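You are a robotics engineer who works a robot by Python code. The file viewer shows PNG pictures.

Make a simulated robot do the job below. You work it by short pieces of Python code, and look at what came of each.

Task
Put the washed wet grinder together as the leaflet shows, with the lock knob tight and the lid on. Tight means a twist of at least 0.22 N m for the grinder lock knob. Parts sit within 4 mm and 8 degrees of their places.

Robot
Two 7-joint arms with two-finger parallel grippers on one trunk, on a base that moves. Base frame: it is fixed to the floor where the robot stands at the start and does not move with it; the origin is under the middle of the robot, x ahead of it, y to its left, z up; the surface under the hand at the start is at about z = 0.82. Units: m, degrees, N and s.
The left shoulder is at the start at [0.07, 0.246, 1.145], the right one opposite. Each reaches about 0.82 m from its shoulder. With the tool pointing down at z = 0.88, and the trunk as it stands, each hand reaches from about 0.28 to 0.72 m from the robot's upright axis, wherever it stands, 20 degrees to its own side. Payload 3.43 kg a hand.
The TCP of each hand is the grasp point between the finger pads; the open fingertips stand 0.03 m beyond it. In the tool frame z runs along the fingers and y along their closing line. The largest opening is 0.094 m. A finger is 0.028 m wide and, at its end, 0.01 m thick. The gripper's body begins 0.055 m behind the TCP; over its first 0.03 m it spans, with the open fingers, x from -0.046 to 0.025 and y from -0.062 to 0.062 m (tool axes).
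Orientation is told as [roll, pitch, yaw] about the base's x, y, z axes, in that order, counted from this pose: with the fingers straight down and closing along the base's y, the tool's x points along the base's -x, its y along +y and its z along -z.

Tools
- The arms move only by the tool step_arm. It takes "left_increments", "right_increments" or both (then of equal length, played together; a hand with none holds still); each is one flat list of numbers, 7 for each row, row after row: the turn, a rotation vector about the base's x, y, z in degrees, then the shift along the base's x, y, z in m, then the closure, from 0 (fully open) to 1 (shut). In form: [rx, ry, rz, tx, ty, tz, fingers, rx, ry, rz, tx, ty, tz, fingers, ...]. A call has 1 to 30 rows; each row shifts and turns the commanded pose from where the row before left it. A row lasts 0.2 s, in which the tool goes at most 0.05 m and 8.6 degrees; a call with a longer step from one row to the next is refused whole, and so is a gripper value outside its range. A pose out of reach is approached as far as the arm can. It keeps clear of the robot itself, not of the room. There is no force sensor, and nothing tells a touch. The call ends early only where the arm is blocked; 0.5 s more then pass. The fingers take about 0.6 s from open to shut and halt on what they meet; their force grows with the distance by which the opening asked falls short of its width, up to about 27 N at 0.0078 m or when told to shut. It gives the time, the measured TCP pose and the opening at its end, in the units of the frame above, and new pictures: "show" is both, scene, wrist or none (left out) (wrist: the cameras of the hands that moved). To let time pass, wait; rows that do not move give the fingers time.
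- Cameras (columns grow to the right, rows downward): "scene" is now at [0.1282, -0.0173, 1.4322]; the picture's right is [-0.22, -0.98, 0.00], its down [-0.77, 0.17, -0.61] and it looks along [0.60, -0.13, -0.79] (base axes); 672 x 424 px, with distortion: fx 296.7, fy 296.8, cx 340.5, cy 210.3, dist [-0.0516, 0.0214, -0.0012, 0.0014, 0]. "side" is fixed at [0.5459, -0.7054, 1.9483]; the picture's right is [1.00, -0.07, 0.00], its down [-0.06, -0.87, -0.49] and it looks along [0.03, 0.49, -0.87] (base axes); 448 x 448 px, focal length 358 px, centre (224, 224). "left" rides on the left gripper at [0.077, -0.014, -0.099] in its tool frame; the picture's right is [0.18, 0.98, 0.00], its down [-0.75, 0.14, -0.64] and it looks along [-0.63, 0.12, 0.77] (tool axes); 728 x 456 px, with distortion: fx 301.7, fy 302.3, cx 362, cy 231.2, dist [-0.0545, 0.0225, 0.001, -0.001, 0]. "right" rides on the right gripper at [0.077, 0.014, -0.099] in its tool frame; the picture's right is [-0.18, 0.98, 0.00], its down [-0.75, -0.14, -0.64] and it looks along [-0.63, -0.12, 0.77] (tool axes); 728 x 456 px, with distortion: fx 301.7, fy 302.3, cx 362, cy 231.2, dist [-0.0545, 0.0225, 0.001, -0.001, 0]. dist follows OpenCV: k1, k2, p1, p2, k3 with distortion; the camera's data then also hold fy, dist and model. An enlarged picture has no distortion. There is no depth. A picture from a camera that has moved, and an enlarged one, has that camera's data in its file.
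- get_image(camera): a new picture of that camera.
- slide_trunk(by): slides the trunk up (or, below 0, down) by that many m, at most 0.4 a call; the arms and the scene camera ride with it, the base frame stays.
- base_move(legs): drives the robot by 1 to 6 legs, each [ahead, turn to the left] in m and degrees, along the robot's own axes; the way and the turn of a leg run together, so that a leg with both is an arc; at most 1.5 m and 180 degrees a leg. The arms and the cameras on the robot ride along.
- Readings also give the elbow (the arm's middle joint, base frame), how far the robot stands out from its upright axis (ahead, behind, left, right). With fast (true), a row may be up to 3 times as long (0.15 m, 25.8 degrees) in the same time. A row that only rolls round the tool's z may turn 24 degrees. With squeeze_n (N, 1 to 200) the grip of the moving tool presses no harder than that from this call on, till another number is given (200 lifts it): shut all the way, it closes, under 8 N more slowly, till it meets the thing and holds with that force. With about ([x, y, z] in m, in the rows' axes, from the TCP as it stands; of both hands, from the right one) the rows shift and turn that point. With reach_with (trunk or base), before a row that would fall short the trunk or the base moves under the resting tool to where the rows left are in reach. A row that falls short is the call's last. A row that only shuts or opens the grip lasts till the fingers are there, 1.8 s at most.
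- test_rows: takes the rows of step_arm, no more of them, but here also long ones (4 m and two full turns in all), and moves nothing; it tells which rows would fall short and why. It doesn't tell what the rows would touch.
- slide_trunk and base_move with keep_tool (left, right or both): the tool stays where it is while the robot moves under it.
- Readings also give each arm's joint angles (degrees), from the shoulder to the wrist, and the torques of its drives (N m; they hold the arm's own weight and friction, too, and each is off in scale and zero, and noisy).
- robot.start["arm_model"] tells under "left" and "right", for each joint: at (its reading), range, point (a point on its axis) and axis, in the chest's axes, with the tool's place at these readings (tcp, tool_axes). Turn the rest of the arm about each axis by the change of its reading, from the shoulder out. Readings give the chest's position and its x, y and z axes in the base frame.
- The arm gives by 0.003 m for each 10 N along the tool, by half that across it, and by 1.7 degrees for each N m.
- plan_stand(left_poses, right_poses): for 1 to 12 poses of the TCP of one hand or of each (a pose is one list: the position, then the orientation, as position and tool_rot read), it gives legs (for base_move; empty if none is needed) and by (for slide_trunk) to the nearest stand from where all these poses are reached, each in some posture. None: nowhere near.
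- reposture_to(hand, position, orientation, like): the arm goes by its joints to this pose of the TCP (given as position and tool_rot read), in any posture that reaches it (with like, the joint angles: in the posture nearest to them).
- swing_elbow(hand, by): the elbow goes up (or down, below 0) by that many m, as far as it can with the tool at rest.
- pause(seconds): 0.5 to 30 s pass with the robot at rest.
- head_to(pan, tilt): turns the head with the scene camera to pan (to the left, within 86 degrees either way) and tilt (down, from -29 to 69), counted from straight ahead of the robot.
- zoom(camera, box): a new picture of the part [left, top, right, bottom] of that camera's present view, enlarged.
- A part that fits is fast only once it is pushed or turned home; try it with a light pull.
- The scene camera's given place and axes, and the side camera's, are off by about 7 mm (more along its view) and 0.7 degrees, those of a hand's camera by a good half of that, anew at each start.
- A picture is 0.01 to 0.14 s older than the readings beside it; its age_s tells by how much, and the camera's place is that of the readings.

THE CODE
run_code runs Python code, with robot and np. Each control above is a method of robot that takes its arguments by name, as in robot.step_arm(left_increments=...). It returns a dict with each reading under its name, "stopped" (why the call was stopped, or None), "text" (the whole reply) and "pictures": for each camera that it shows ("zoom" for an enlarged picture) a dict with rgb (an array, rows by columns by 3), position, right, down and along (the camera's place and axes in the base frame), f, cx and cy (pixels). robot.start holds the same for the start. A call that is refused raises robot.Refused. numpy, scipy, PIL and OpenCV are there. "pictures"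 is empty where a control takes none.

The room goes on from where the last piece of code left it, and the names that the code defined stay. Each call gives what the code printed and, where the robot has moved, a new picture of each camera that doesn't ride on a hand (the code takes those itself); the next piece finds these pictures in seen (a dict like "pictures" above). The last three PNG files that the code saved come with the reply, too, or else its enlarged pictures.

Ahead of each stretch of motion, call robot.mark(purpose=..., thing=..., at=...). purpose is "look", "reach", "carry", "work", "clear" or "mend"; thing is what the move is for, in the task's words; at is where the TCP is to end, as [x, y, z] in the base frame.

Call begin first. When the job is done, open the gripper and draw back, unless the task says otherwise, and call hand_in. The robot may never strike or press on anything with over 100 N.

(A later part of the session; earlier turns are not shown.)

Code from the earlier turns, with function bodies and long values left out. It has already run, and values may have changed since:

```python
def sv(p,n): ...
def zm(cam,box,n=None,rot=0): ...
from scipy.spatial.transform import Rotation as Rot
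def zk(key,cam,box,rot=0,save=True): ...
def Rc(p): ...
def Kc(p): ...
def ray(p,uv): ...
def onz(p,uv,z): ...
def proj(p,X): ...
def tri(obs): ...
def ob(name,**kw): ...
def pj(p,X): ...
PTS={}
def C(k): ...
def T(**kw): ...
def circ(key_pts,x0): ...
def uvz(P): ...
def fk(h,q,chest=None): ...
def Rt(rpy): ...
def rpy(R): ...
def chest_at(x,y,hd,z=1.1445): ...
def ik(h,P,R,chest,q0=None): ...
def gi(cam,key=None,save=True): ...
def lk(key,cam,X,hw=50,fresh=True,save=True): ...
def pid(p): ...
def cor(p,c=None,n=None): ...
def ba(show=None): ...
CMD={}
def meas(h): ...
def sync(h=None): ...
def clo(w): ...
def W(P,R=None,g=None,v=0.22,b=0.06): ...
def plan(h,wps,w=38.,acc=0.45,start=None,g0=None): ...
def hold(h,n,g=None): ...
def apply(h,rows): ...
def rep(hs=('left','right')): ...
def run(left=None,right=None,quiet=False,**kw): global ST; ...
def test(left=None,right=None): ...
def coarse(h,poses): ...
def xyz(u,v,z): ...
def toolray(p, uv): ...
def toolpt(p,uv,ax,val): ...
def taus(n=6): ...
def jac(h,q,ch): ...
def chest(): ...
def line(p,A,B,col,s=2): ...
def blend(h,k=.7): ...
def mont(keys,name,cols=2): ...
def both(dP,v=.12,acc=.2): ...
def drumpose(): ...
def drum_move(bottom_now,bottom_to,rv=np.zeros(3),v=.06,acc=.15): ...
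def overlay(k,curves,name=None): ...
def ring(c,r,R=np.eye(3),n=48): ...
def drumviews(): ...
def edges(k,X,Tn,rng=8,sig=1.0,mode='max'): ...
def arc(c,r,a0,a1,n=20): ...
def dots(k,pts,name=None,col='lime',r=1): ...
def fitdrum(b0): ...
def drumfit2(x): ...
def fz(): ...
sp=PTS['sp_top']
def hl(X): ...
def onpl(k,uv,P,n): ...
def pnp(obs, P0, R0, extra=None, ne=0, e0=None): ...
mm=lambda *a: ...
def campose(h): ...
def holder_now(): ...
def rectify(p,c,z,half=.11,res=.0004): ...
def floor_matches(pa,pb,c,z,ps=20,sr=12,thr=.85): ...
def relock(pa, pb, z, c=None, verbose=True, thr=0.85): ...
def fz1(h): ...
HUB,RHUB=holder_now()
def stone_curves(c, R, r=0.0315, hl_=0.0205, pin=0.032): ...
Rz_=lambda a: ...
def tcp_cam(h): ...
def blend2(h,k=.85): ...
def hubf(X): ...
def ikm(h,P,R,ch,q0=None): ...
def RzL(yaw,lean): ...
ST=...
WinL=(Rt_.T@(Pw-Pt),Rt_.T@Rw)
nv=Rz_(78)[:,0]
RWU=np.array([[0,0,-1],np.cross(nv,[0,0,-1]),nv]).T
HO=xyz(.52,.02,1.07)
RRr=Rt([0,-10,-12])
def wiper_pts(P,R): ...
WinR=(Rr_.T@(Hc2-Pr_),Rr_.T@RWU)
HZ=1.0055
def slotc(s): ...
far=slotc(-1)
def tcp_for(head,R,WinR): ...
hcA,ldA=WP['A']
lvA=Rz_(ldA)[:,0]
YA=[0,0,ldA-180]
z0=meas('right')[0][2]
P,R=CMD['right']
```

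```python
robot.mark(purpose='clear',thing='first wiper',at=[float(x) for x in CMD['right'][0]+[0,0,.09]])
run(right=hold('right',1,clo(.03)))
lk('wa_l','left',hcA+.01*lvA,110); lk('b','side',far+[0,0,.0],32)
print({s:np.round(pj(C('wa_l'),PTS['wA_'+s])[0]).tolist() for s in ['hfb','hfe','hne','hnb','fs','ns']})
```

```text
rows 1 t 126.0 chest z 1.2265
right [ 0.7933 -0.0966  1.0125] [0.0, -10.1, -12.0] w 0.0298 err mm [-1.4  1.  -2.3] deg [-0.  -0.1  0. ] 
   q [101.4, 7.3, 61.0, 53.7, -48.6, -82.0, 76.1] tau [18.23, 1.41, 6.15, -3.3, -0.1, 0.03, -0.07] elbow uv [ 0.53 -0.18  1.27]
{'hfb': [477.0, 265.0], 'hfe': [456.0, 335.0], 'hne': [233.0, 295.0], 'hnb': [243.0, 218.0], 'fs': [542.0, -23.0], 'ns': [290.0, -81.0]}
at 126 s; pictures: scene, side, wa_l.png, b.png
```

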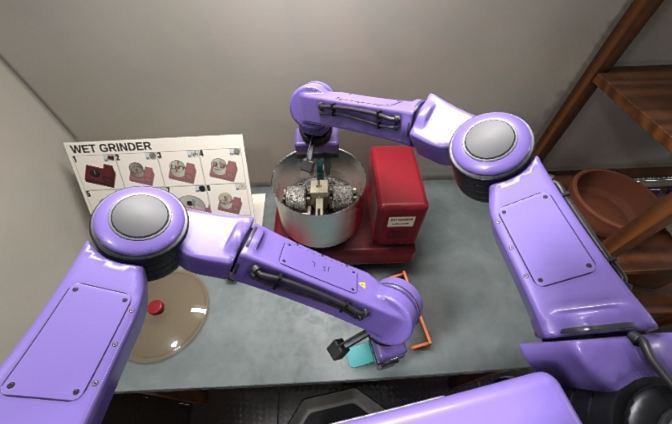

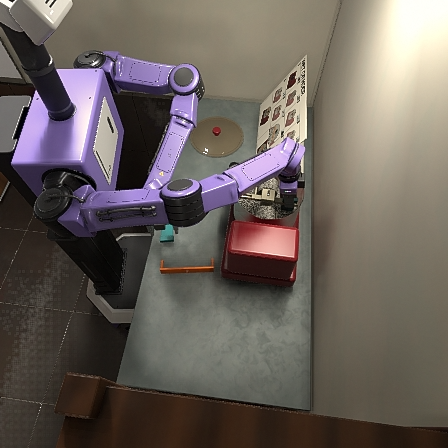

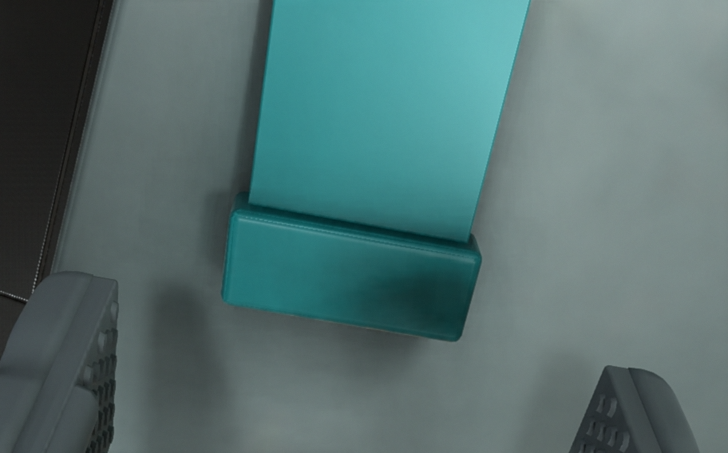

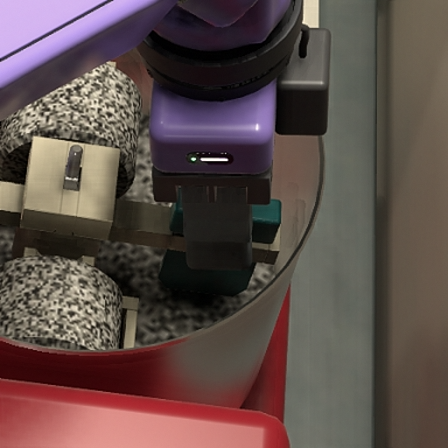

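```python
hcl=np.mean([onz(C('wa_l'),uv,.8335) for uv in [(237,216),(475,260),(455,333),(229,295)]],0); print(hcl)
gp=np.r_[(hcl+.002*lvA)[:2],.8525]
robot.mark(purpose='reach',thing='second wiper',at=[float(x) for x in gp])
CMD['left']=(tcp_cam('left')[0],CMD['left'][1])
rl=plan('left',[W(gp+[0,0,.025],YA,clo(.064),b=.01,v=.1),W(gp,v=.06)])
P,R=CMD['right']
rr=plan('right',[W(P+[0,0,.025],v=.1,b=0),W(P+[-.004,0,.11],b=.05),W(xyz(.71,.03,1.14),[0,-3,-12],clo(.036))])
run(left=rl,right=rr)
run(left=hold('left',1,1.)); zk('wg0','left',[230,0,500,260]); lk('a','scene',far+[0,0,.0],50); lk('b','side',HUB-[0,0,.02],38)
```

```text
[ 0.3865 -0.1305  0.8335]
rows 8 t 128.2 chest z 1.2352
left [ 0.3863 -0.1282  0.8535] [0.0, -0.1, -88.8] w 0.0649 err mm [-0.1  0.3  1. ] deg [-0.1 -0.  -0.1] 
   q [86.6, -12.0, 60.2, 99.4, -79.0, -72.8, 48.3] tau [11.52, -1.3, 8.11, 1.17, 0.1, -0.03, 0.02] elbow uv [0.45 0.24 1.21]
right [ 0.7033 -0.1001  1.1399] [0.3, -3.2, -12.0] w 0.0359 err mm [ 0.1  2.2 -0.1] deg [ 0.3 -0.3  0. ] 
   q [119.3, 19.3, 63.5, 77.8, -33.2, -95.9, 89.0] tau [15.54, 0.46, 6.97, -4.39, 0.04, -0.09, -0.07] elbow uv [ 0.5  -0.24  1.36]
rows 1 t 129.2 chest z 1.2352
left [ 0.386  -0.1283  0.8533] [0.0, -0.1, -88.8] w 0.0469 err mm [-0.4  0.2  0.8] deg [-0.1 -0.  -0.1] 
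   q [86.6, -12.1, 60.1, 99.4, -78.9, -72.7, 48.2] tau [10.5, -1.17, 8.39, 0.76, 0.11, -0.05, -0.05] elbow uv [0.45 0.24 1.21]
at 129 s; pictures: scene, side, wg0.png, a.png, b.png
```

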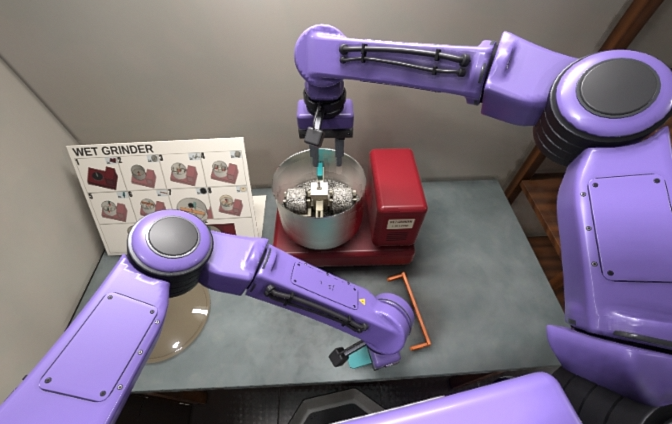

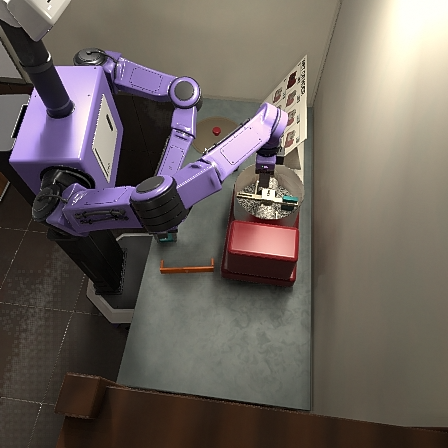

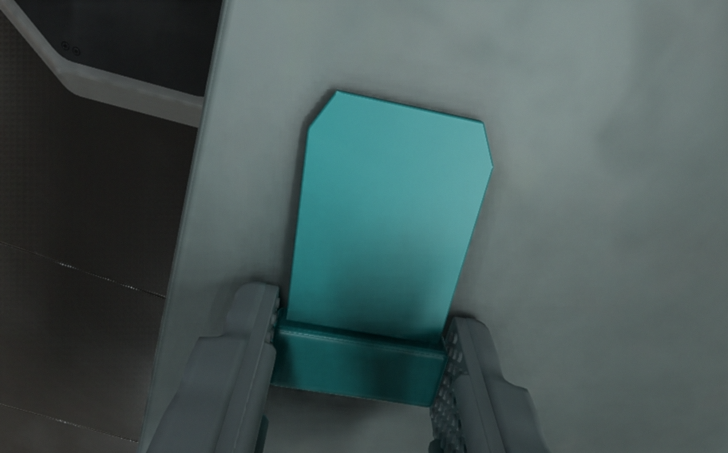

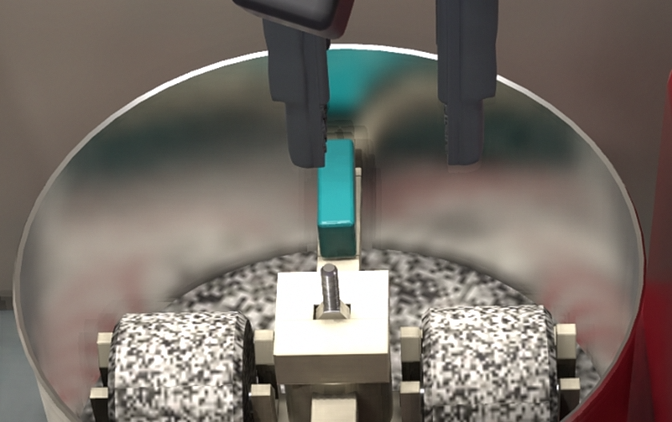

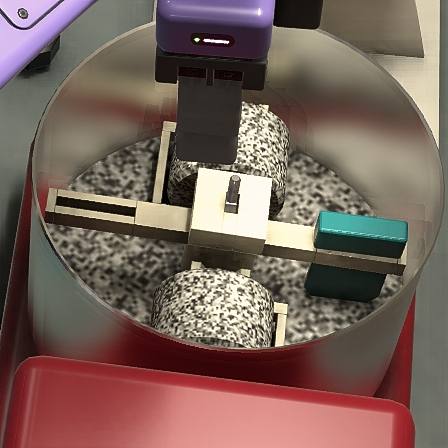

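```python
WinL2=(WinL[0]+WinL[1]@mm(0,0,1.8),WinL[1]@Rot.from_euler('y',1.4,degrees=True).as_matrix())
RL=RWU@WinL2[1].T; PL=HO-RL@WinL2[0]
robot.mark(purpose='carry',thing='second wiper',at=[float(x) for x in PL])
P,R=CMD['left']; blend2('right',.6)
rl=plan('left',[W(P+[0,0,.05],v=.15,b=.035),W(PL,RL)])
RR2=Rt([0,10,-12]); PRg=HO+[0,0,-.005]-.03*RR2[:,2]
rr=plan('right',[W(PRg-.07*RR2[:,2]+[.02,0,0],RR2,clo(.036),b=.03),W(PRg-.04*RR2[:,2],v=.12)])
rr=np.vstack([hold('right',max(0,len(rl)+3-len(rr))),rr]); print(len(rl),len(rr))
test(left=rl,right=rr); run(left=rl,right=rr)
zk('wg1','left',[230,60,500,340]); lk('wh_r','right',HO-[0,0,.02],110); lk('b','side',HO,45)
Pt,Rt_=tcp_cam('left'); Pw=Pt+Rt_@WinL2[0]; Rw=Rt_@WinL2[1]; overlay('wh_r',[(wiper_pts(Pw,Rw),'red')])
Pr_,Rr_=tcp_cam('right'); print('fingertip centre in wiper frame',np.round((Pr_+.03*Rr_[:,2]-Pw)@Rw*1000,1))
```

```text
right reading-cmd [-0.   2.3 -0.4] cam-cmd [0.7 1.3 1. ] [ 0.15 -0.18  0.06]
16 19
19 rows: every row is in reach
rows 19 t 133.5 chest z 1.235
left [ 0.5176 -0.0525  1.0672] [-1.3, -84.2, -100.4] w 0.0469 err mm [-2.1 -0.1 -2.1] deg [-0.   0.   0.1] 
   q [48.7, 46.4, 109.5, 115.2, -29.7, -42.2, -69.8] tau [11.78, 0.48, 8.07, 4.76, 0.7, 0.27, 0.04] elbow uv [0.31 0.49 1.1 ]
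right [ 0.5237 -0.0793  1.1338] [-0.3, 9.9, -12.0] w 0.0359 err mm [-2.9  0.1 -0.1] deg [-0.3 -0.   0.1] 
   q [128.5, 30.1, 64.6, 111.4, -22.5, -92.9, 105.3] tau [11.65, 1.05, 6.65, -3.7, 0.14, 0.06, -0.06] elbow uv [ 0.48 -0.3   1.39]
fingertip centre in wiper frame [-39.4  -4.8   0.2]
at 133 s; pictures: scene, side, wg1.png, b.png, wh_r.png
```

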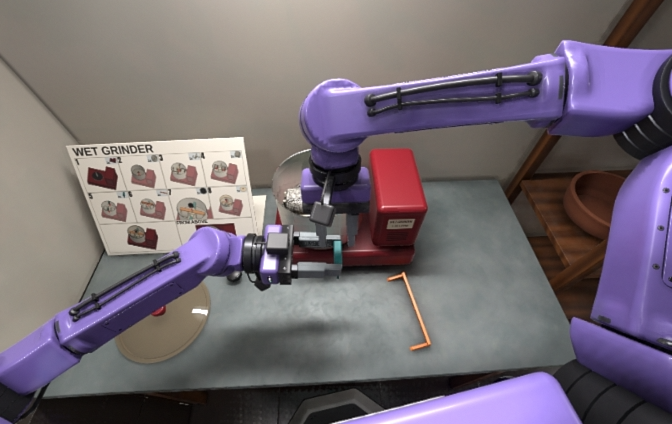

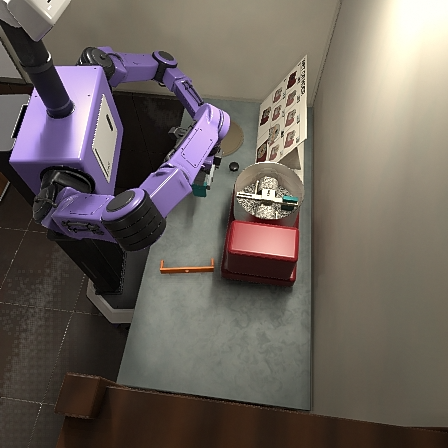

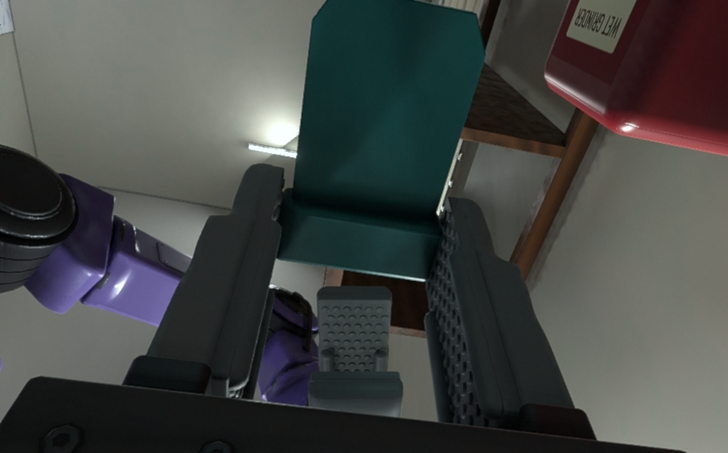

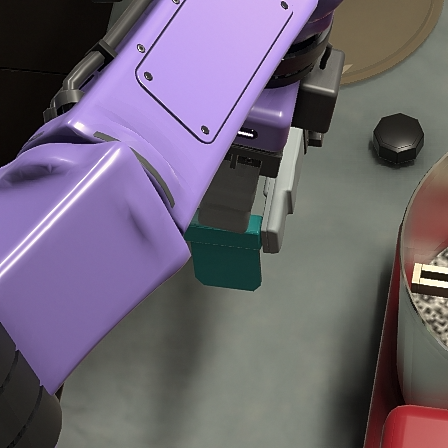

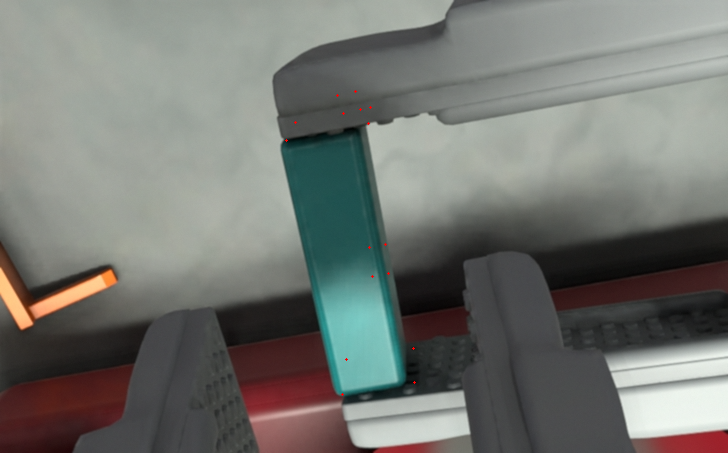

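```python
Hc2=Pw-.0012*Rw[:,2]
c=[(onpl('wg1',uv,Hc2+n*Rw[:,2],Rw[:,2])-Hc2)@Rw*1000 for uv,n in [((318,288),-.0168),((391,288),-.0168),((310,374),.0192),((401,374),.0192)]]
print(np.round(c,1)); tipc=np.mean(c,0); print(tipc)
d=np.array([5.0,0,0])-np.array([-39.4*.5+tipc[0]*.5,tipc[1],1.2]); print(d)
P,R=CMD['right']; dw=Rw@d/1000
robot.mark(purpose='reach',thing='second wiper',at=[float(x) for x in P+dw])
run(right=plan('right',[W(P+dw-.022*RR2[:,2],g=clo(.032),b=.01,v=.07),W(P+dw,v=.05)]))
zk('wg2','left',[230,60,500,320]); zk('wr0','right',[270,60,470,260])
```

```text
[[-34.    8.4 -16.8]
 [-29.2 -18.5 -16.8]
 [-42.2   7.8  19.2]
 [-37.2 -21.   19.2]]
[-35.6561  -5.8338   1.2   ]
[42.528   5.8338 -1.2   ]
rows 5 t 134.9 chest z 1.2351
right [ 0.5194 -0.0789  1.0896] [-0.3, 10.0, -12.0] w 0.0321 err mm [-1.1  0.5 -1.8] deg [-0.3  0.1  0.1] 
   q [124.2, 30.0, 62.6, 114.2, -30.0, -86.9, 105.0] tau [11.91, 0.69, 6.96, -3.05, 0.13, 0.09, -0.07] elbow uv [ 0.48 -0.3   1.37]
at 135 s; pictures: scene, side, wg2.png, wr0.png
```

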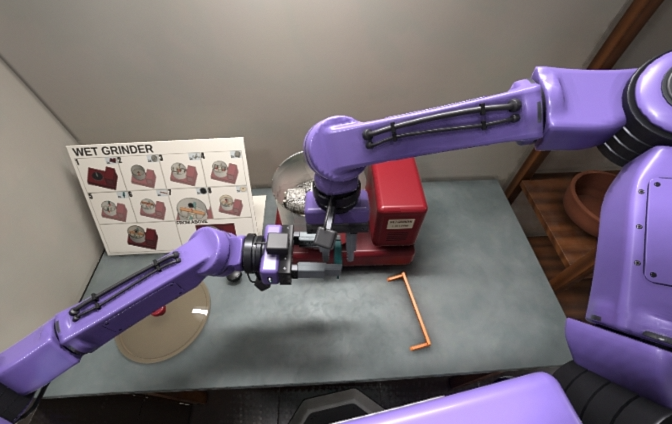

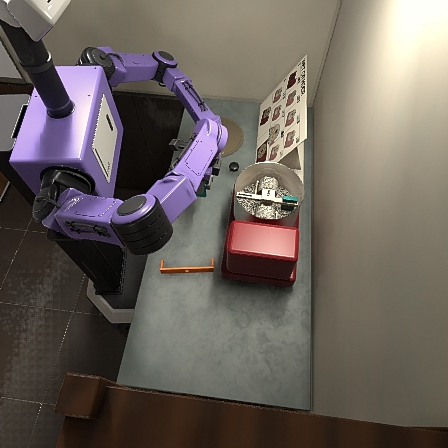

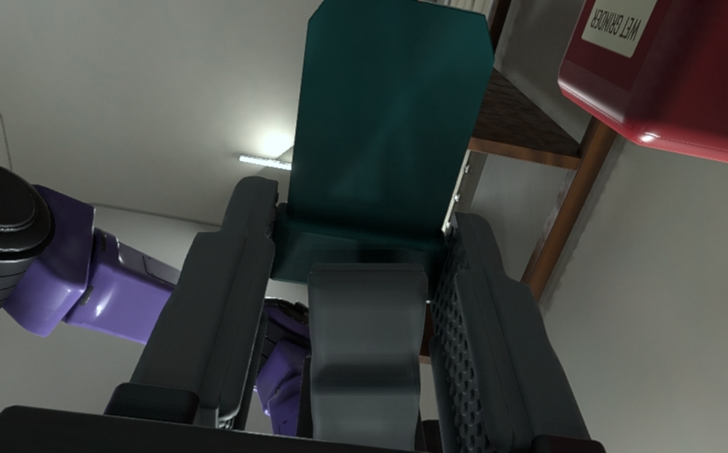

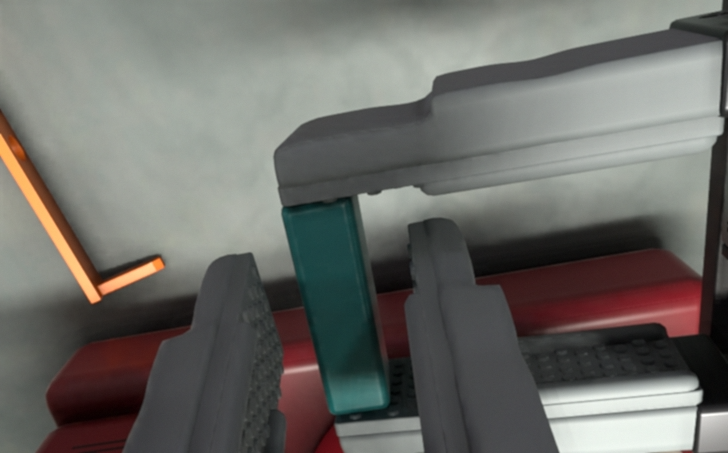

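```python
c=[(onpl('wg2',uv,Hc2+.016*Rw[:,2],Rw[:,2])-Hc2)@Rw*1000 for uv in [(310,264),(424,264)]]; print(np.round(c,1))
run(right=hold('right',1,1.))
tipc=np.mean(c,0); Pr_,Rr_=tcp_cam('right')
WinR2=(Rr_.T@(Rw@(-np.array([tipc[0],tipc[1],0])/1000))+[0,0,.03],Rr_.T@RWU); print(WinR2[0])
near=slotc(1)
robot.mark(purpose='carry',thing='second wiper',at=[float(x) for x in tcp_for(near+[0,0,.009],RR2,WinR2)])
if .011<ST['right_width']<.015:
    run(left=hold('left',1,clo(.066)),quiet=True); blend2('right',.6)
    P,R=CMD['right']; Ph=tcp_for(near+[0,0,.063+.008],RR2,WinR2)
    rr=plan('right',[W(P+[0,0,.065]-.012*nv,b=.035,v=.16),W([Ph[0],Ph[1],P[2]+.06],RR2,b=.03),W(Ph,v=.09)])
    P,R=CMD['left']
    rl=plan('left',[W(P+.05*nv,b=.03,v=.12),W(xyz(.49,.24,1.13),[0,0,-65],clo(.05))])
    test(left=rl,right=rr); run(left=rl,right=rr)
    gi('right','R17'); lk('wi_r','right',near,70,fresh=False); lk('a','scene',near+[0,0,.02],40); lk('b','side',near+[0,0,.02],32)
```

```text
[[  3.8  12.8  16. ]
 [  8.9 -15.7  16. ]]
rows 1 t 135.4 chest z 1.2351
right [ 0.5194 -0.0787  1.0895] [-0.2, 10.0, -11.9] w 0.0133 err mm [-1.1  0.7 -1.9] deg [-0.2  0.   0.1] 
   q [124.1, 30.1, 62.6, 114.2, -30.1, -86.8, 104.9] tau [12.07, 1.64, 6.9, -3.2, 0.0, -0.12, -0.06] elbow uv [ 0.48 -0.3   1.37]
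[ 0.0025 -0.      0.024 ]
right reading-cmd [-0.8  0.8 -2.5] cam-cmd [-1.3  1.1 -1.2] [-0.28  0.1   0.16]
17 rows: every row is in reach
rows 17 t 140.4 chest z 1.2386
left [0.5257 0.1435 1.1279] [0.1, -0.2, -65.2] w 0.0505 err mm [-0.3 -1.4 -2.1] deg [-0.1 -0.2 -0.2] 
   q [108.0, 55.3, 86.5, 127.3, -38.0, -113.2, 46.1] tau [11.45, -0.96, 7.42, -1.42, 0.12, -0.11, 0.03] elbow uv [0.31 0.53 1.29]
right [ 0.6649 -0.0719  1.0773] [0.2, 10.1, -12.4] w 0.0132 err mm [-0.1 -1.2 -0.3] deg [ 0.2  0.1 -0.4] 
   q [112.5, 16.2, 62.2, 77.0, -25.1, -96.5, 89.7] tau [16.52, 1.56, 7.13, -3.34, 0.22, -0.05, -0.03] elbow uv [ 0.52 -0.22  1.33]
at 140 s; pictures: scene, side, wi_r.png, a.png, b.png
```

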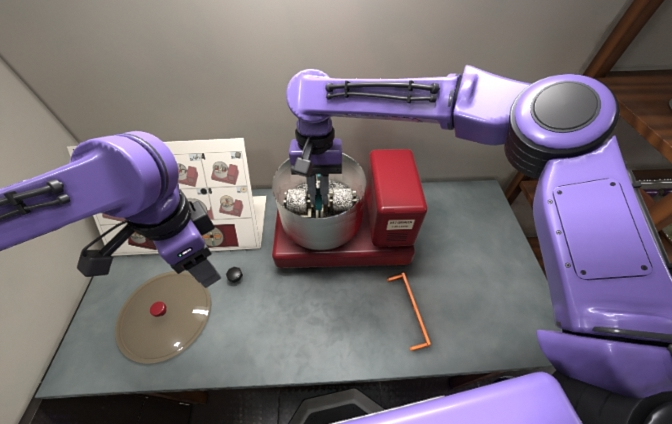

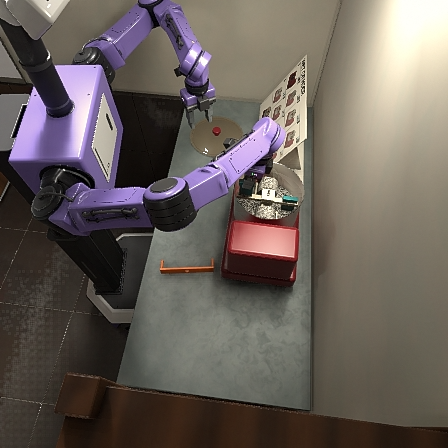

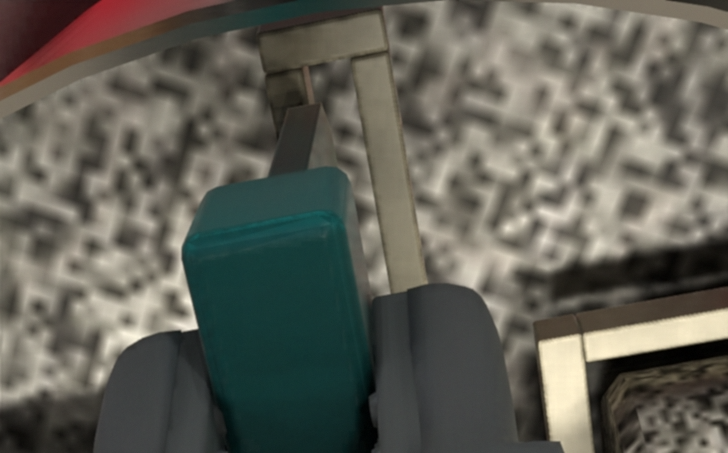

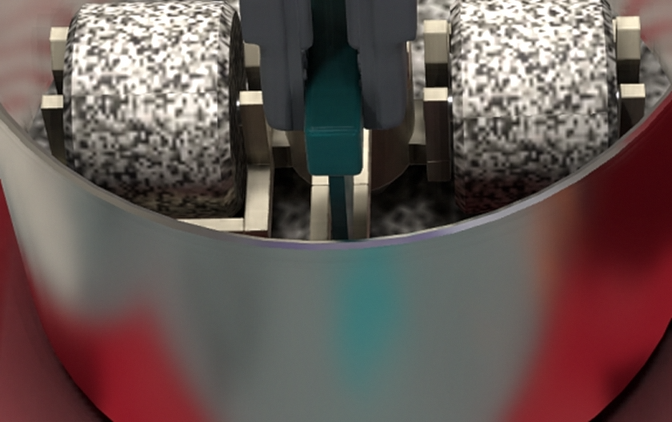

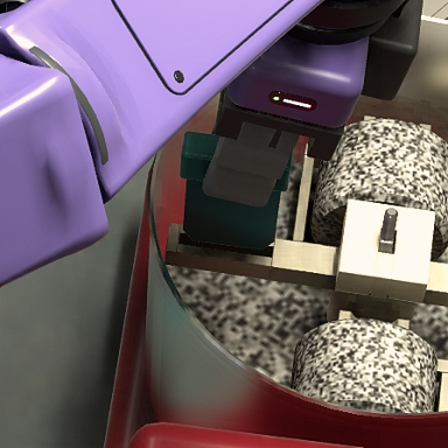

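```python
zs=HZ-.0221; zt=meas('right')[0][2]-.0236-.055; print('z chamfer start',hubf([0,0,zt])[2],hubf(T(wi_r=(287,107),b=(185,230))[0]))
print('slot',[hubf(onz(C('wi_r'),uv,zs)) for uv in [(301,68),(352,58),(388,292)]],'\nblade',[hubf(onz(C('wi_r'),uv,zt)) for uv in [(287,107),(320,103)]])
print('head bottom',[hubf(onz(C('wi_r'),uv,zt+.046)) for uv in [(203,192),(345,167)]])
print('side: chamfer',hubf(onz(C('b'),(185,230),zt)),hubf(onz(C('b'),(275,241),zt)),'slot end',hubf(onz(C('b'),(273,255),zs)),hubf(onz(C('b'),(177,252),zs)))
print('scene: blade',[hubf(onz(C('a'),uv,z)) for uv,z in [((329,177),zt+.046),((343,177),zt+.046)]],'slot',[hubf(onz(C('a'),uv,zs)) for uv in [(328,236),(352,236),(328,185),(353,185)]])
zk('wi_r2','right',[310,95,400,151])
```

```text
z chamfer start -7.5 [-4.5 91.6 -4.5]
slot [array([ -3.7,  93.5, -22.8]), array([  2.8,  93.5, -22.8]), array([  2. ,  63.4, -22.8])] 
blade [array([-5. , 91.9, -7.5]), array([-1.1, 91.6, -7.5])]
head bottom [array([-10. ,  93.9,  38.5]), array([ 3.1, 93.6, 38.5])]
side: chamfer [-2.2 91.  -7.5] [-2.  49.7 -7.5] slot end [  0.5  49.8 -22.8] [ -4.5  93.8 -22.8]
scene: blade [array([ 0. , 92.6, 38.5]), array([-3.5, 92.7, 38.5])] slot [array([  4.1,  66.4, -22.8]), array([ -2.6,  66.6, -22.8]), array([  4.3,  48.6, -22.8]), array([ -2.7,  48.8, -22.8])]
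at 140 s; pictures: wi_r2.png
```

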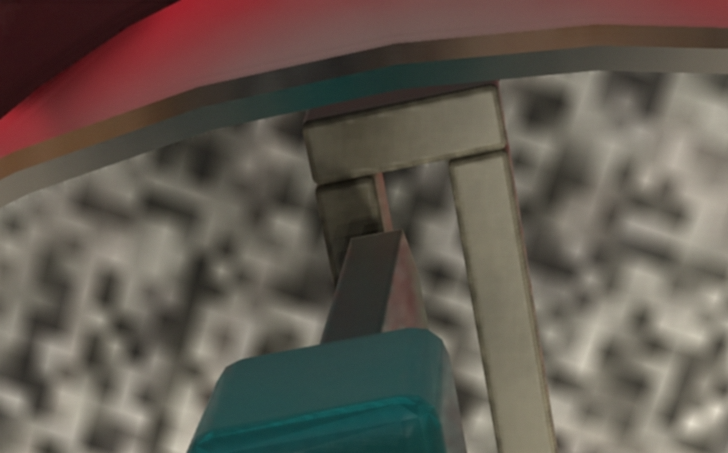

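```python
P,R=CMD['right']
run(right=plan('right',[W(P+Rz_(78)@mm(2.3,1,-3.5),Rz_(-1.1)@R,v=.012)],acc=.1)); print(fz1('right'))
gi('right'); zk('wi_r2','right',[310,95,434,173]); lk('a','scene',near+[0,0,.02],40); lk('b','side',near+[0,0,.02],32)
```

```text
rows 4 t 141.6 chest z 1.2386
right [ 0.6629 -0.0683  1.0725] [0.1, 10.1, -13.3] w 0.0132 err mm [-1.6 -0.1 -1.6] deg [ 0.1  0.1 -0.2] 
   q [112.3, 15.7, 61.8, 77.2, -25.4, -95.3, 90.6] tau [16.5, 1.16, 6.99, -3.15, 0.14, 0.08, 0.02] elbow uv [ 0.52 -0.22  1.33]
31.4
at 142 s; pictures: scene, side, wi_r2.png, a.png, b.png
```

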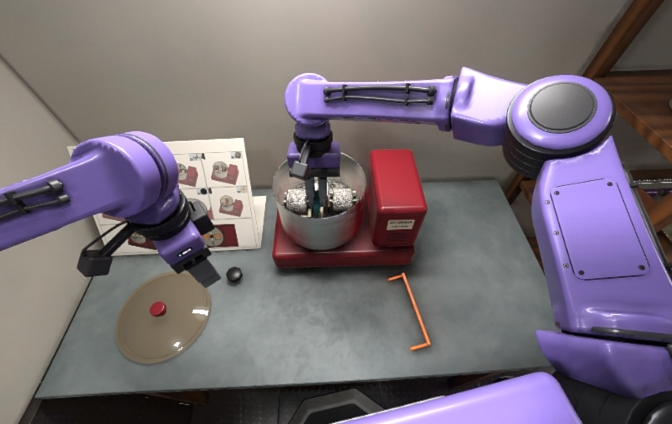

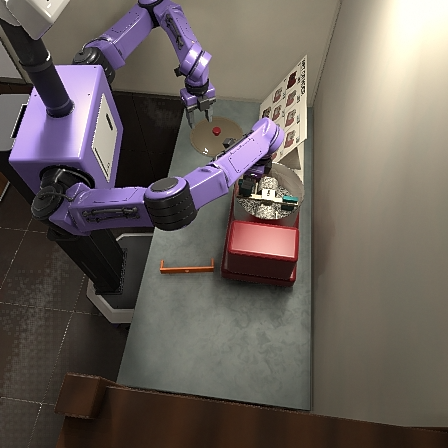

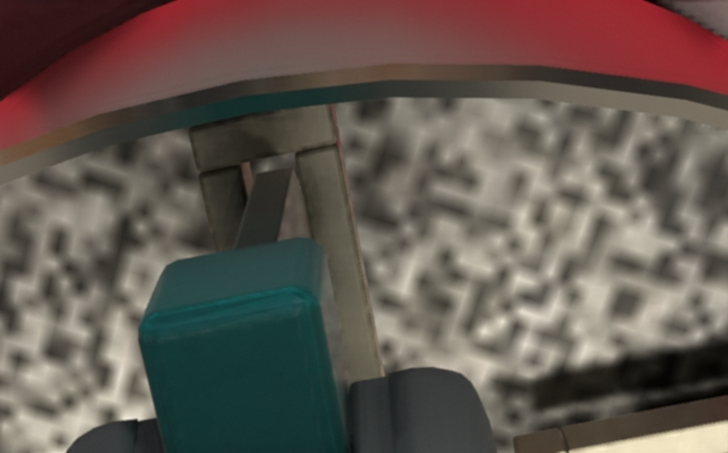

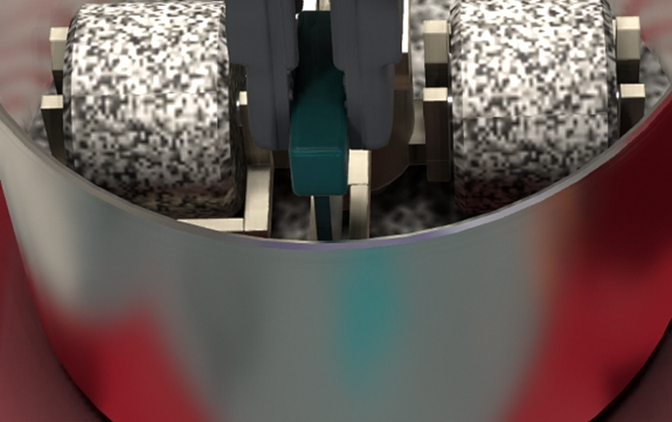

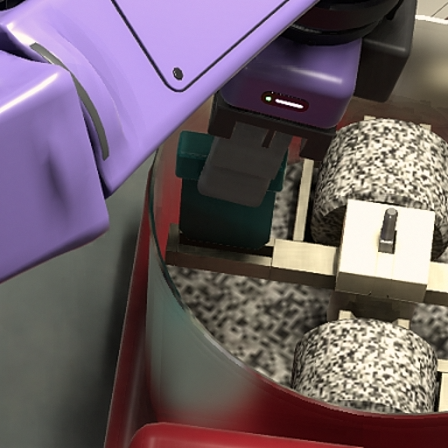

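```python
zt=meas('right')[0][2]-.0236-.055; print(hubf([0,0,zt])[2])
print('slot',[hubf(onz(C('wi_r2'),uv,zs)) for uv in [(241,163),(296,153)]],'rail outer',[hubf(onz(C('wi_r2'),uv,zs)) for uv in [(199,173),(339,144),(383,374)]],'\nblade',[hubf(onz(C('wi_r2'),uv,zt)) for uv in [(256,174),(293,168)]])
print('side: chamfer',hubf(onz(C('b'),(179,235),zt)),hubf(onz(C('b'),(270,246),zt)))
print('scene: blade',[hubf(onz(C('a'),uv,z)) for uv,z in [((313,197),zt+.046),((329,197),zt+.046)]],'head',[hubf(onz(C('a'),uv,zt+.046)) for uv in [(292,194),(347,194)]])
```

```text
-12.3
slot [array([ -1.1,  93.7, -22.8]), array([  5.2,  93.4, -22.8])] rail outer [array([ -5.9,  93.6, -22.8]), array([ 10. ,  93.4, -22.8]), array([  9.9,  67. , -22.8])] 
blade [array([  1.3,  94. , -12.3]), array([  5.2,  93.7, -12.3])]
side: chamfer [ -2.1  93.6 -12.3] [ -1.8  51.6 -12.3]
scene: blade [array([ 4.2, 95.2, 33.7]), array([ 0.1, 95.3, 33.7])] head [array([ 9.5, 94.1, 33.7]), array([-4.4, 94.5, 33.7])]
at 142 s; pictures: none, as the robot has not moved
```

```python
P,R=CMD['right']; z0=meas('right')[0][2]; d=Rz_(78)@mm(-1.0,-1.2,0)
run(right=plan('right',[W(P+d,v=.01,b=0.0003),W(P+d+[0,0,-.008],v=.012)],acc=.1)); print(fz1('right'),z0-meas('right')[0][2])
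gi('right'); zk('wi_r2','right',[310,95,434,173]); lk('b','side',near+[0,0,.02],32)
```

```text
rows 5 t 143.0 chest z 1.2354
right [ 0.6655 -0.072   1.0656] [0.1, 10.1, -13.3] w 0.0132 err mm [ 0.1 -2.6 -0.5] deg [ 0.1  0.1 -0.2] 
   q [111.2, 16.1, 62.4, 77.0, -26.5, -95.4, 90.5] tau [16.97, 2.1, 7.12, -3.19, 0.1, 0.08, -0.01] elbow uv [ 0.52 -0.22  1.33]
32.3 0.006899999999999906
at 143 s; pictures: scene, side, wi_r2.png, b.png
```

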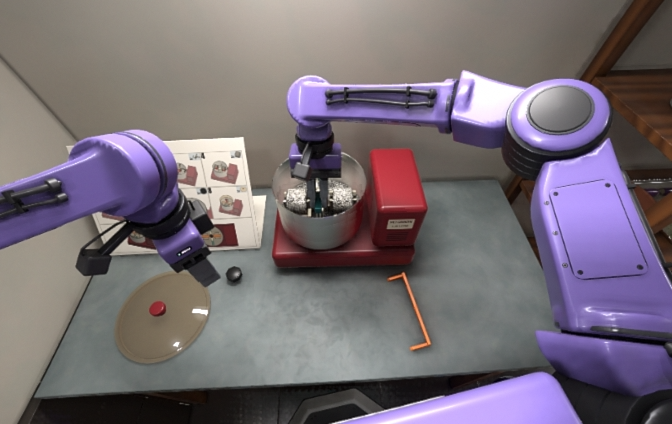

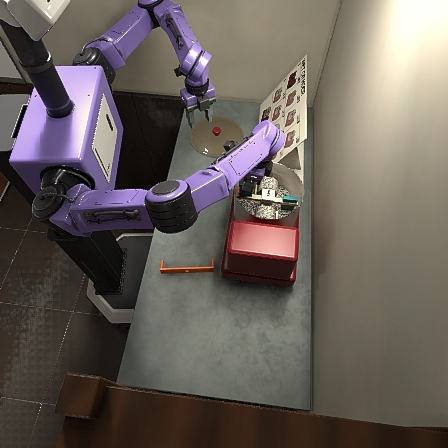

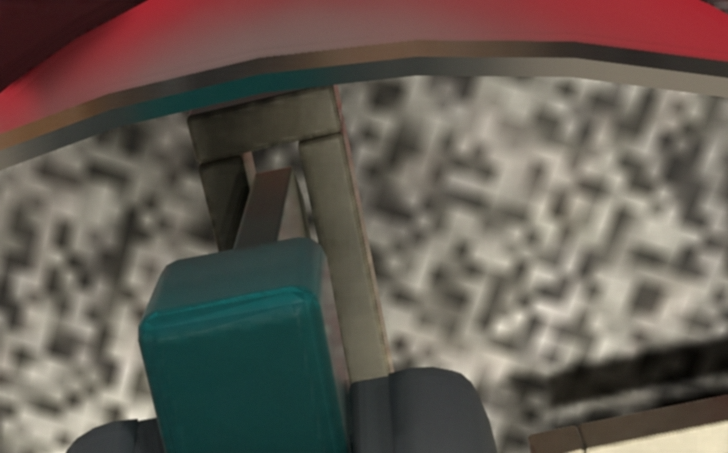

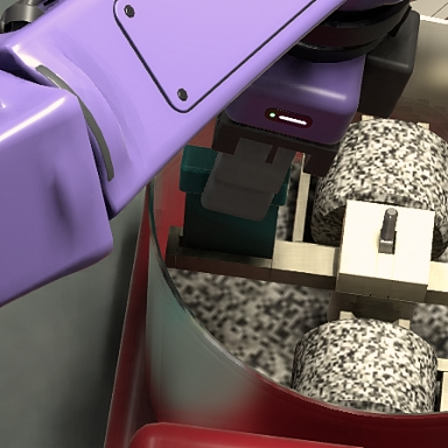

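```python
P,R=CMD['right']; d=Rz_(78)@mm(.7,1.0,0)
run(right=plan('right',[W(P+d+[0,0,-.005],v=.02,b=.003),W(P+d+[0,0,-.04],v=.05,b=0),W(P+d+[0,0,-.0505],v=.02)],acc=.15)); print(fz1('right'),hubf(meas('right')[0]))
gi('right'); zk('wi_r2','right',[290,95,460,203]); lk('b','side',near+[0,0,.0],32)
lk('b_sc2','scene',[.457,-.24,.835],75)
```

```text
rows 9 t 145.2 chest z 1.2329
right [ 0.6632 -0.0707  1.0152] [0.1, 10.1, -13.3] w 0.0132 err mm [-1.4 -2.1 -0.4] deg [ 0.1  0.1 -0.2] 
   q [107.0, 15.3, 60.4, 77.0, -31.4, -89.4, 88.2] tau [16.05, 0.66, 6.85, -3.01, 0.08, 0.02, -0.05] elbow uv [ 0.52 -0.22  1.3 ]
30.8 [-0.4 67.4  9. ]
at 145 s; pictures: scene, side, wi_r2.png, b.png, b_sc2.png
```

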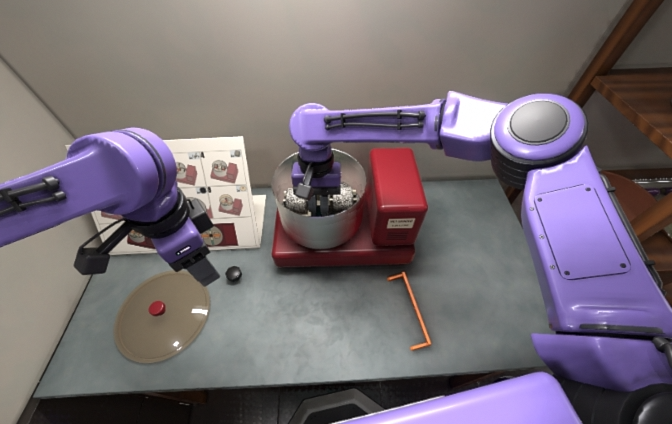

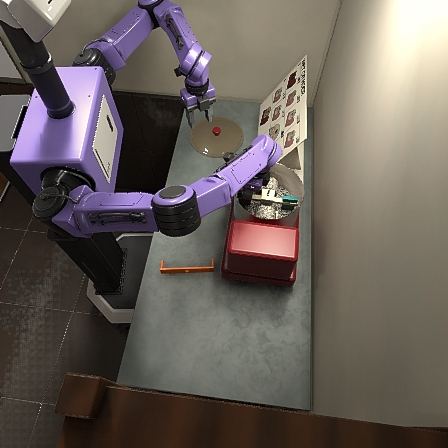

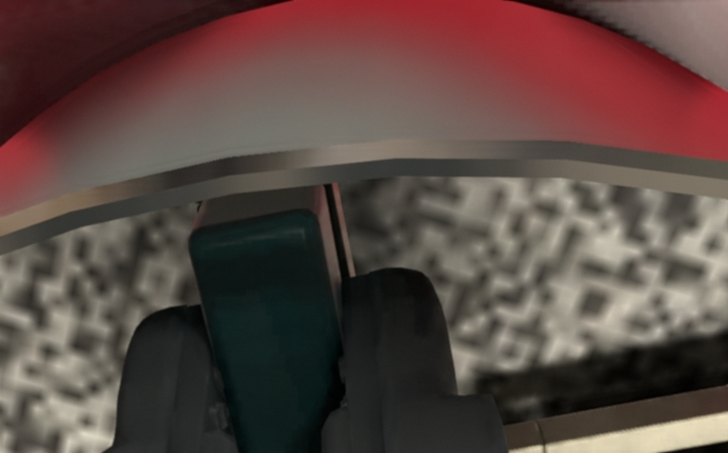

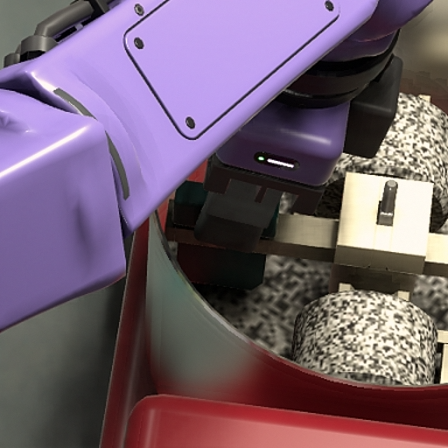

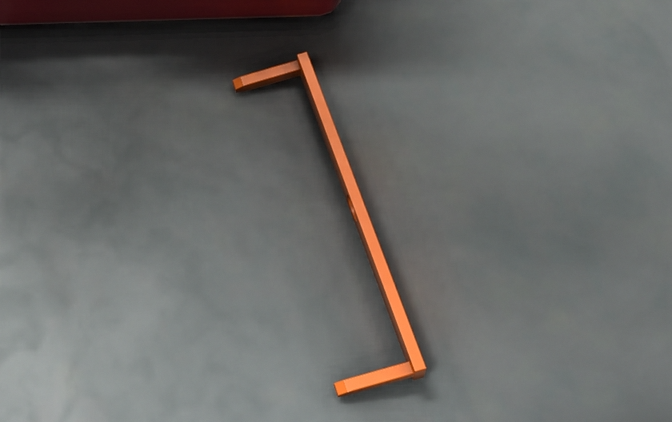

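```python
B={}
B['f_out']=T(b_sc2=(307,52),b_l7=(340,251),b_sd=(403,227)); B['f_in']=T(b_sc2=(297,54),b_l7=(377,244),b_sd=(403,219))
B['n_out']=T(b_sc2=(425,369),b_r=(280,66),b_sd=(35,240)); B['n_in']=T(b_sc2=(413,371),b_r=(291,63),b_sd=(35,231))
B['f_bot']=T(b_l7=(254,202),b_sd=(405,255)); B['n_bot']=T(b_r=(276,56),b_sd=(39,267))
B['ftip_n']=T(b_sc2=(236,90),b_l7=(591,136),b_sd=(390,162)); B['ftip_f']=T(b_sc2=(233,80),b_l7=(582,175),b_sd=(401,161))
B['ntip_n']=T(b_sc2=(338,394),b_r=(383,40),b_sd=(45,173)); B['ntip_f']=T(b_sc2=(335,383),b_r=(385,54),b_sd=(58,173))
for k,v in B.items(): print(k,v)
```

```text
f_out (array([ 0.5444, -0.2569,  0.8447]), array([0.2, 0.2, 0.2]))
f_in (array([ 0.5449, -0.2515,  0.8431]), array([0.2, 0.3, 0.4]))
n_out (array([ 0.3683, -0.2521,  0.8428]), array([0.2, 0.2, 0.1]))
n_in (array([ 0.3684, -0.2469,  0.8416]), array([0.9, 0.8, 0.5]))
f_bot (array([ 0.5447, -0.2617,  0.8207]), array([0.1, 0.1]))
n_bot (array([ 0.3679, -0.2566,  0.8208]), array([1., 1.]))
ftip_n (array([ 0.5396, -0.2141,  0.8254]), array([0.4, 0.4, 0.1]))
ftip_f (array([ 0.5453, -0.2143,  0.8263]), array([0.1, 0.3, 0.2]))
ntip_n (array([ 0.3701, -0.2097,  0.8259]), array([0.2, 0.4, 0.6]))
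ntip_f (array([ 0.3758, -0.21  ,  0.8253]), array([0.3, 0.2, 0.1]))
at 145 s; pictures: none, as the robot has not moved
```

```python
RB=Rt([-11.5,0,-1.6]); BC=np.array([.4564,-.2539,.8316]); aB=-RB[:,0]
PB=BC-.045*aB-.026*RB[:,2]; print(PB)
ch=chest(); print('pick',ikm('right',PB,RB,ch)); print('hover',ikm('right',PB-.07*RB[:,2],RB,ch))
def Rho(phi):
    z=Rz_(phi)[:,0]; y=np.array([0,0,-1.]); return np.array([np.cross(y,z),y,z]).T
for phi,Bc in [(25,xyz(.52,.10,1.02)),(35,xyz(.52,.10,1.04)),(45,xyz(.51,.10,1.06)),(15,xyz(.52,.12,1.0))]:
    R=Rho(phi); a=-R[:,0]; P=Bc-.045*a-.026*R[:,2]
    q0=ik('right',PB,RB,ch,ST['right_joint angles'])[0]
    print(phi,'R',ikm('right',P,R,ch,q0)); print('   L',ikm('left',Bc+.04*a+[0,0,.022],[0,0,phi-90],ch))
    test(right=coarse('right',[(CMD['right'][0]+[0,0,.1],RR2),(PB+[0.05,.05,.25],RB),(PB-.07*RB[:,2],RB),(PB,RB),(PB+[.02,.02,.08],RB),(P,R)]))
```

```text
[ 0.4116 -0.2475  0.8571]
pick [100, 54, 38, 137, -99, -81, 113] e=0.0 elbow [ 0.46 -0.4   1.24] wrist [ 0.44 -0.13  1.04]
hover [92, 62, 59, 142, -82, -101, 114] e=9.0 elbow [ 0.44 -0.43  1.22] wrist [ 0.45 -0.11  1.11]
25 R [106, 7, 28, 137, -155, -131, 100] e=0.0 elbow [ 0.53 -0.19  1.29] wrist [ 0.37 -0.06  1.02]
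   L [97, 34, 83, 121, -55, -102, 56] e=0.0 elbow [0.4  0.45 1.26] wrist [0.5  0.13 1.23]
6 rows: right hand would fall short: row 3, 6 (row 3: joint 4 at its end (1 is at the shoulder); short by 0.096 m and 0.0 degrees; another posture of the arm reaches the last pose; with reach_with the robot looks for a place from which the rows are in reach)
35 R [120, -2, 20, 139, -162, -122, 110] e=0.0 elbow [ 0.5  -0.15  1.35] wrist [ 0.4  -0.09  1.04]
   L [102, 33, 82, 122, -51, -101, 66] e=0.0 elbow [0.4  0.45 1.28] wrist [0.49 0.13 1.25]
6 rows: right hand would fall short: row 3, 6 (row 3: joint 4 at its end (1 is at the shoulder); short by 0.096 m and 0.0 degrees; another posture of the arm reaches the last pose; with reach_with the robot looks for a place from which the rows are in reach)
45 R [132, -17, 14, 140, -162, -125, 130] e=0.0 elbow [ 0.45 -0.08  1.39] wrist [ 0.43 -0.1   1.06]
   L [107, 33, 82, 124, -46, -100, 77] e=0.0 elbow [0.4  0.45 1.31] wrist [0.48 0.12 1.27]
6 rows: right hand would fall short: row 3, 6 (row 3: joint 4 at its end (1 is at the shoulder); short by 0.096 m and 0.0 degrees; another posture of the arm reaches the last pose; with reach_with the robot looks for a place from which the rows are in reach)
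15 R [93, 7, 38, 130, -140, -146, 101] e=0.0 elbow [ 0.53 -0.18  1.22] wrist [ 0.34 -0.01  1.  ]
   L [93, 38, 84, 122, -59, -102, 43] e=0.0 elbow [0.39 0.47 1.24] wrist [0.5  0.16 1.21]
6 rows: right hand would fall short: row 3 (row 3: joint 4 at its end (1 is at the shoulder); short by 0.096 m and 0.0 degrees; another posture of the arm reaches the last pose; with reach_with the robot looks for a place from which the rows are in reach)
at 145 s; pictures: scene, side
```

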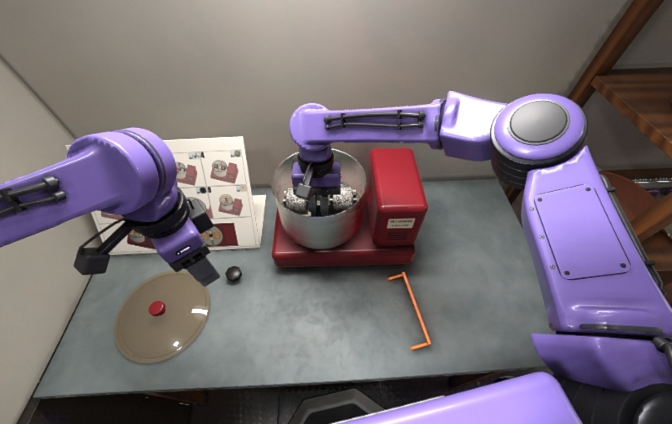

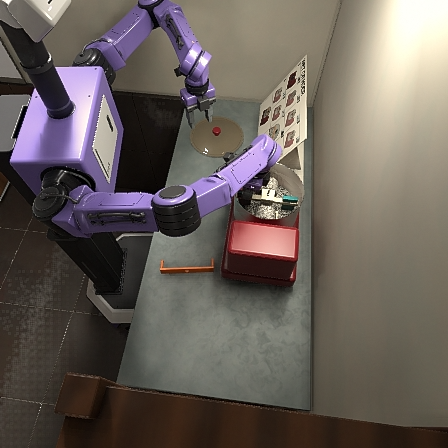

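```python
PBl=BC+.045*aB-.026*RB[:,2]
off=np.r_[sp[:2],0]+Rz_(78)@mm(-38,0,0)
for hd in (-11,-14,-17):
    ch=chest_at(.139,0,hd,1.233); print('heading',hd)
    print('  pick',ikm('left',PBl,RB,ch)); print('  hover',ikm('left',PBl-.1*RB[:,2],RB,ch))
    q0=ik('left',PBl,RB,ch,ST['left_joint angles'])[0]
    for phi,Bc in [(-80,xyz(.48,-.02,1.06)),(-65,xyz(.49,-.02,1.08))]:
        R=Rho(phi); a=-R[:,0]; print('  HO L',phi,ikm('left',Bc+.045*a-.026*R[:,2],R,ch,q0)); print('     R',ikm('right',Bc-.038*a+[0,0,.022],[0,0,phi+90],ch))
    print('  place',ikm('right',off+[0,0,1.03],[0,0,78],ch)); print('  hi',ikm('right',off+[0,0,1.12],[0,0,78],ch))
    print('  knob',ikm('left',[.645,.165,.86],[0,0,0],ch),'\n  spindle',ikm('left',[sp[0],sp[1],1.05],[0,0,-12],ch),'\n  lid',ikm('left',[.586,.338,.88],[0,0,0],ch))
```

```text
heading -11
  pick [76, -9, 72, 72, -81, -70, 114] e=0.0 elbow [0.48 0.2  1.16] wrist [ 0.53 -0.12  1.04]
  hover [90, -3, 75, 86, -70, -75, 120] e=0.0 elbow [0.5  0.23 1.23] wrist [ 0.53 -0.1   1.14]
  HO L -80 [31, 58, 113, 134, -116, 2, 74] e=0.0 elbow [0.31 0.5  1.09] wrist [0.45 0.2  1.06]
     R [124, 33, 70, 133, -44, -85, 95] e=0.0 elbow [ 0.43 -0.35  1.37] wrist [ 0.44 -0.03  1.27]
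  HO L -65 [-5, 41, 143, 142, -155, -21, 105] e=0.4 elbow [0.21 0.45 1.  ] wrist [0.4  0.18 1.08]
     R [122, 36, 74, 131, -41, -92, 80] e=0.0 elbow [ 0.42 -0.37  1.36] wrist [ 0.46 -0.04  1.29]
  place [96, 5, 76, 57, -47, -99, -8] e=0.0 elbow [ 0.5  -0.22  1.26] wrist [0.73 0.01 1.22]
  hi [103, 5, 81, 55, -39, -112, -4] e=0.0 elbow [ 0.49 -0.22  1.29] wrist [0.73 0.01 1.31]
  knob [80, 56, 71, 103, -80, -78, 83] e=0.0 elbow [0.39 0.5  1.19] wrist [0.6  0.28 1.05] 
  spindle [99, 9, 76, 61, -45, -101, 80] e=0.0 elbow [0.5  0.29 1.27] wrist [0.73 0.05 1.24] 
  lid [87, 90, 65, 115, -82, -76, 61] e=0.0 elbow [0.24 0.56 1.22] wrist [0.51 0.44 1.07]
heading -14
  pick [76, -5, 73, 76, -83, -71, 117] e=0.0 elbow [0.49 0.2  1.15] wrist [ 0.53 -0.12  1.04]
  hover [90, 1, 76, 90, -71, -76, 123] e=0.0 elbow [0.51 0.23 1.22] wrist [ 0.53 -0.1   1.14]
  HO L -80 [22, 61, 122, 136, -119, 1, 76] e=0.0 elbow [0.31 0.5  1.09] wrist [0.45 0.2  1.06]
     R [122, 29, 72, 130, -44, -85, 94] e=0.0 elbow [ 0.42 -0.35  1.37] wrist [ 0.44 -0.03  1.27]
  HO L -65 [-8, 44, 145, 142, -162, -16, 110] e=9.2 elbow [0.23 0.46 1.01] wrist [0.41 0.18 1.07]
     R [120, 32, 75, 128, -41, -92, 78] e=0.0 elbow [ 0.41 -0.37  1.36] wrist [ 0.46 -0.04  1.29]
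  place [96, -1, 76, 51, -46, -100, -11] e=0.0 elbow [ 0.48 -0.21  1.25] wrist [0.73 0.01 1.22]
  hi [103, -2, 81, 48, -38, -112, -7] e=0.0 elbow [ 0.48 -0.2   1.29] wrist [0.73 0.01 1.31]
  knob [81, 61, 71, 106, -81, -77, 84] e=0.0 elbow [0.39 0.5  1.2 ] wrist [0.6  0.28 1.05] 
  spindle [99, 15, 76, 66, -46, -100, 82] e=0.0 elbow [0.51 0.3  1.27] wrist [0.73 0.05 1.24] 
  lid [88, 95, 63, 117, -83, -76, 61] e=0.0 elbow [0.24 0.56 1.22] wrist [0.51 0.44 1.07]
heading -17
  pick [75, -1, 74, 79, -84, -71, 120] e=0.0 elbow [0.51 0.2  1.15] wrist [ 0.53 -0.12  1.04]
  hover [90, 5, 76, 93, -73, -76, 125] e=0.0 elbow [0.52 0.23 1.22] wrist [ 0.53 -0.1   1.14]
  HO L -80 [54, 69, 88, 138, -92, 20, 48] e=0.0 elbow [0.37 0.51 1.16] wrist [0.45 0.2  1.06]
     R [121, 26, 73, 128, -44, -85, 92] e=0.0 elbow [ 0.4  -0.35  1.37] wrist [ 0.44 -0.03  1.27]
  HO L -65 [-4, 49, 145, 142, -162, -15, 115] e=24.7 elbow [0.26 0.47 1.03] wrist [0.43 0.18 1.08]
     R [119, 29, 77, 126, -41, -92, 76] e=0.0 elbow [ 0.4  -0.37  1.36] wrist [ 0.46 -0.04  1.29]
  place [95, -8, 75, 43, -44, -100, -15] e=0.0 elbow [ 0.47 -0.19  1.25] wrist [0.73 0.01 1.22]
  hi [102, -9, 80, 40, -36, -113, -11] e=0.0 elbow [ 0.46 -0.18  1.29] wrist [0.73 0.01 1.31]
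  knob [81, 66, 70, 109, -82, -76, 84] e=0.0 elbow [0.4 0.5 1.2] wrist [0.6  0.28 1.05] 
  spindle [100, 21, 75, 71, -47, -99, 84] e=0.0 elbow [0.52 0.31 1.28] wrist [0.73 0.05 1.24] 
  lid [89, 101, 62, 119, -83, -76, 60] e=0.0 elbow [0.23 0.55 1.22] wrist [0.51 0.44 1.07]
at 145 s; pictures: none, as the robot has not moved
```

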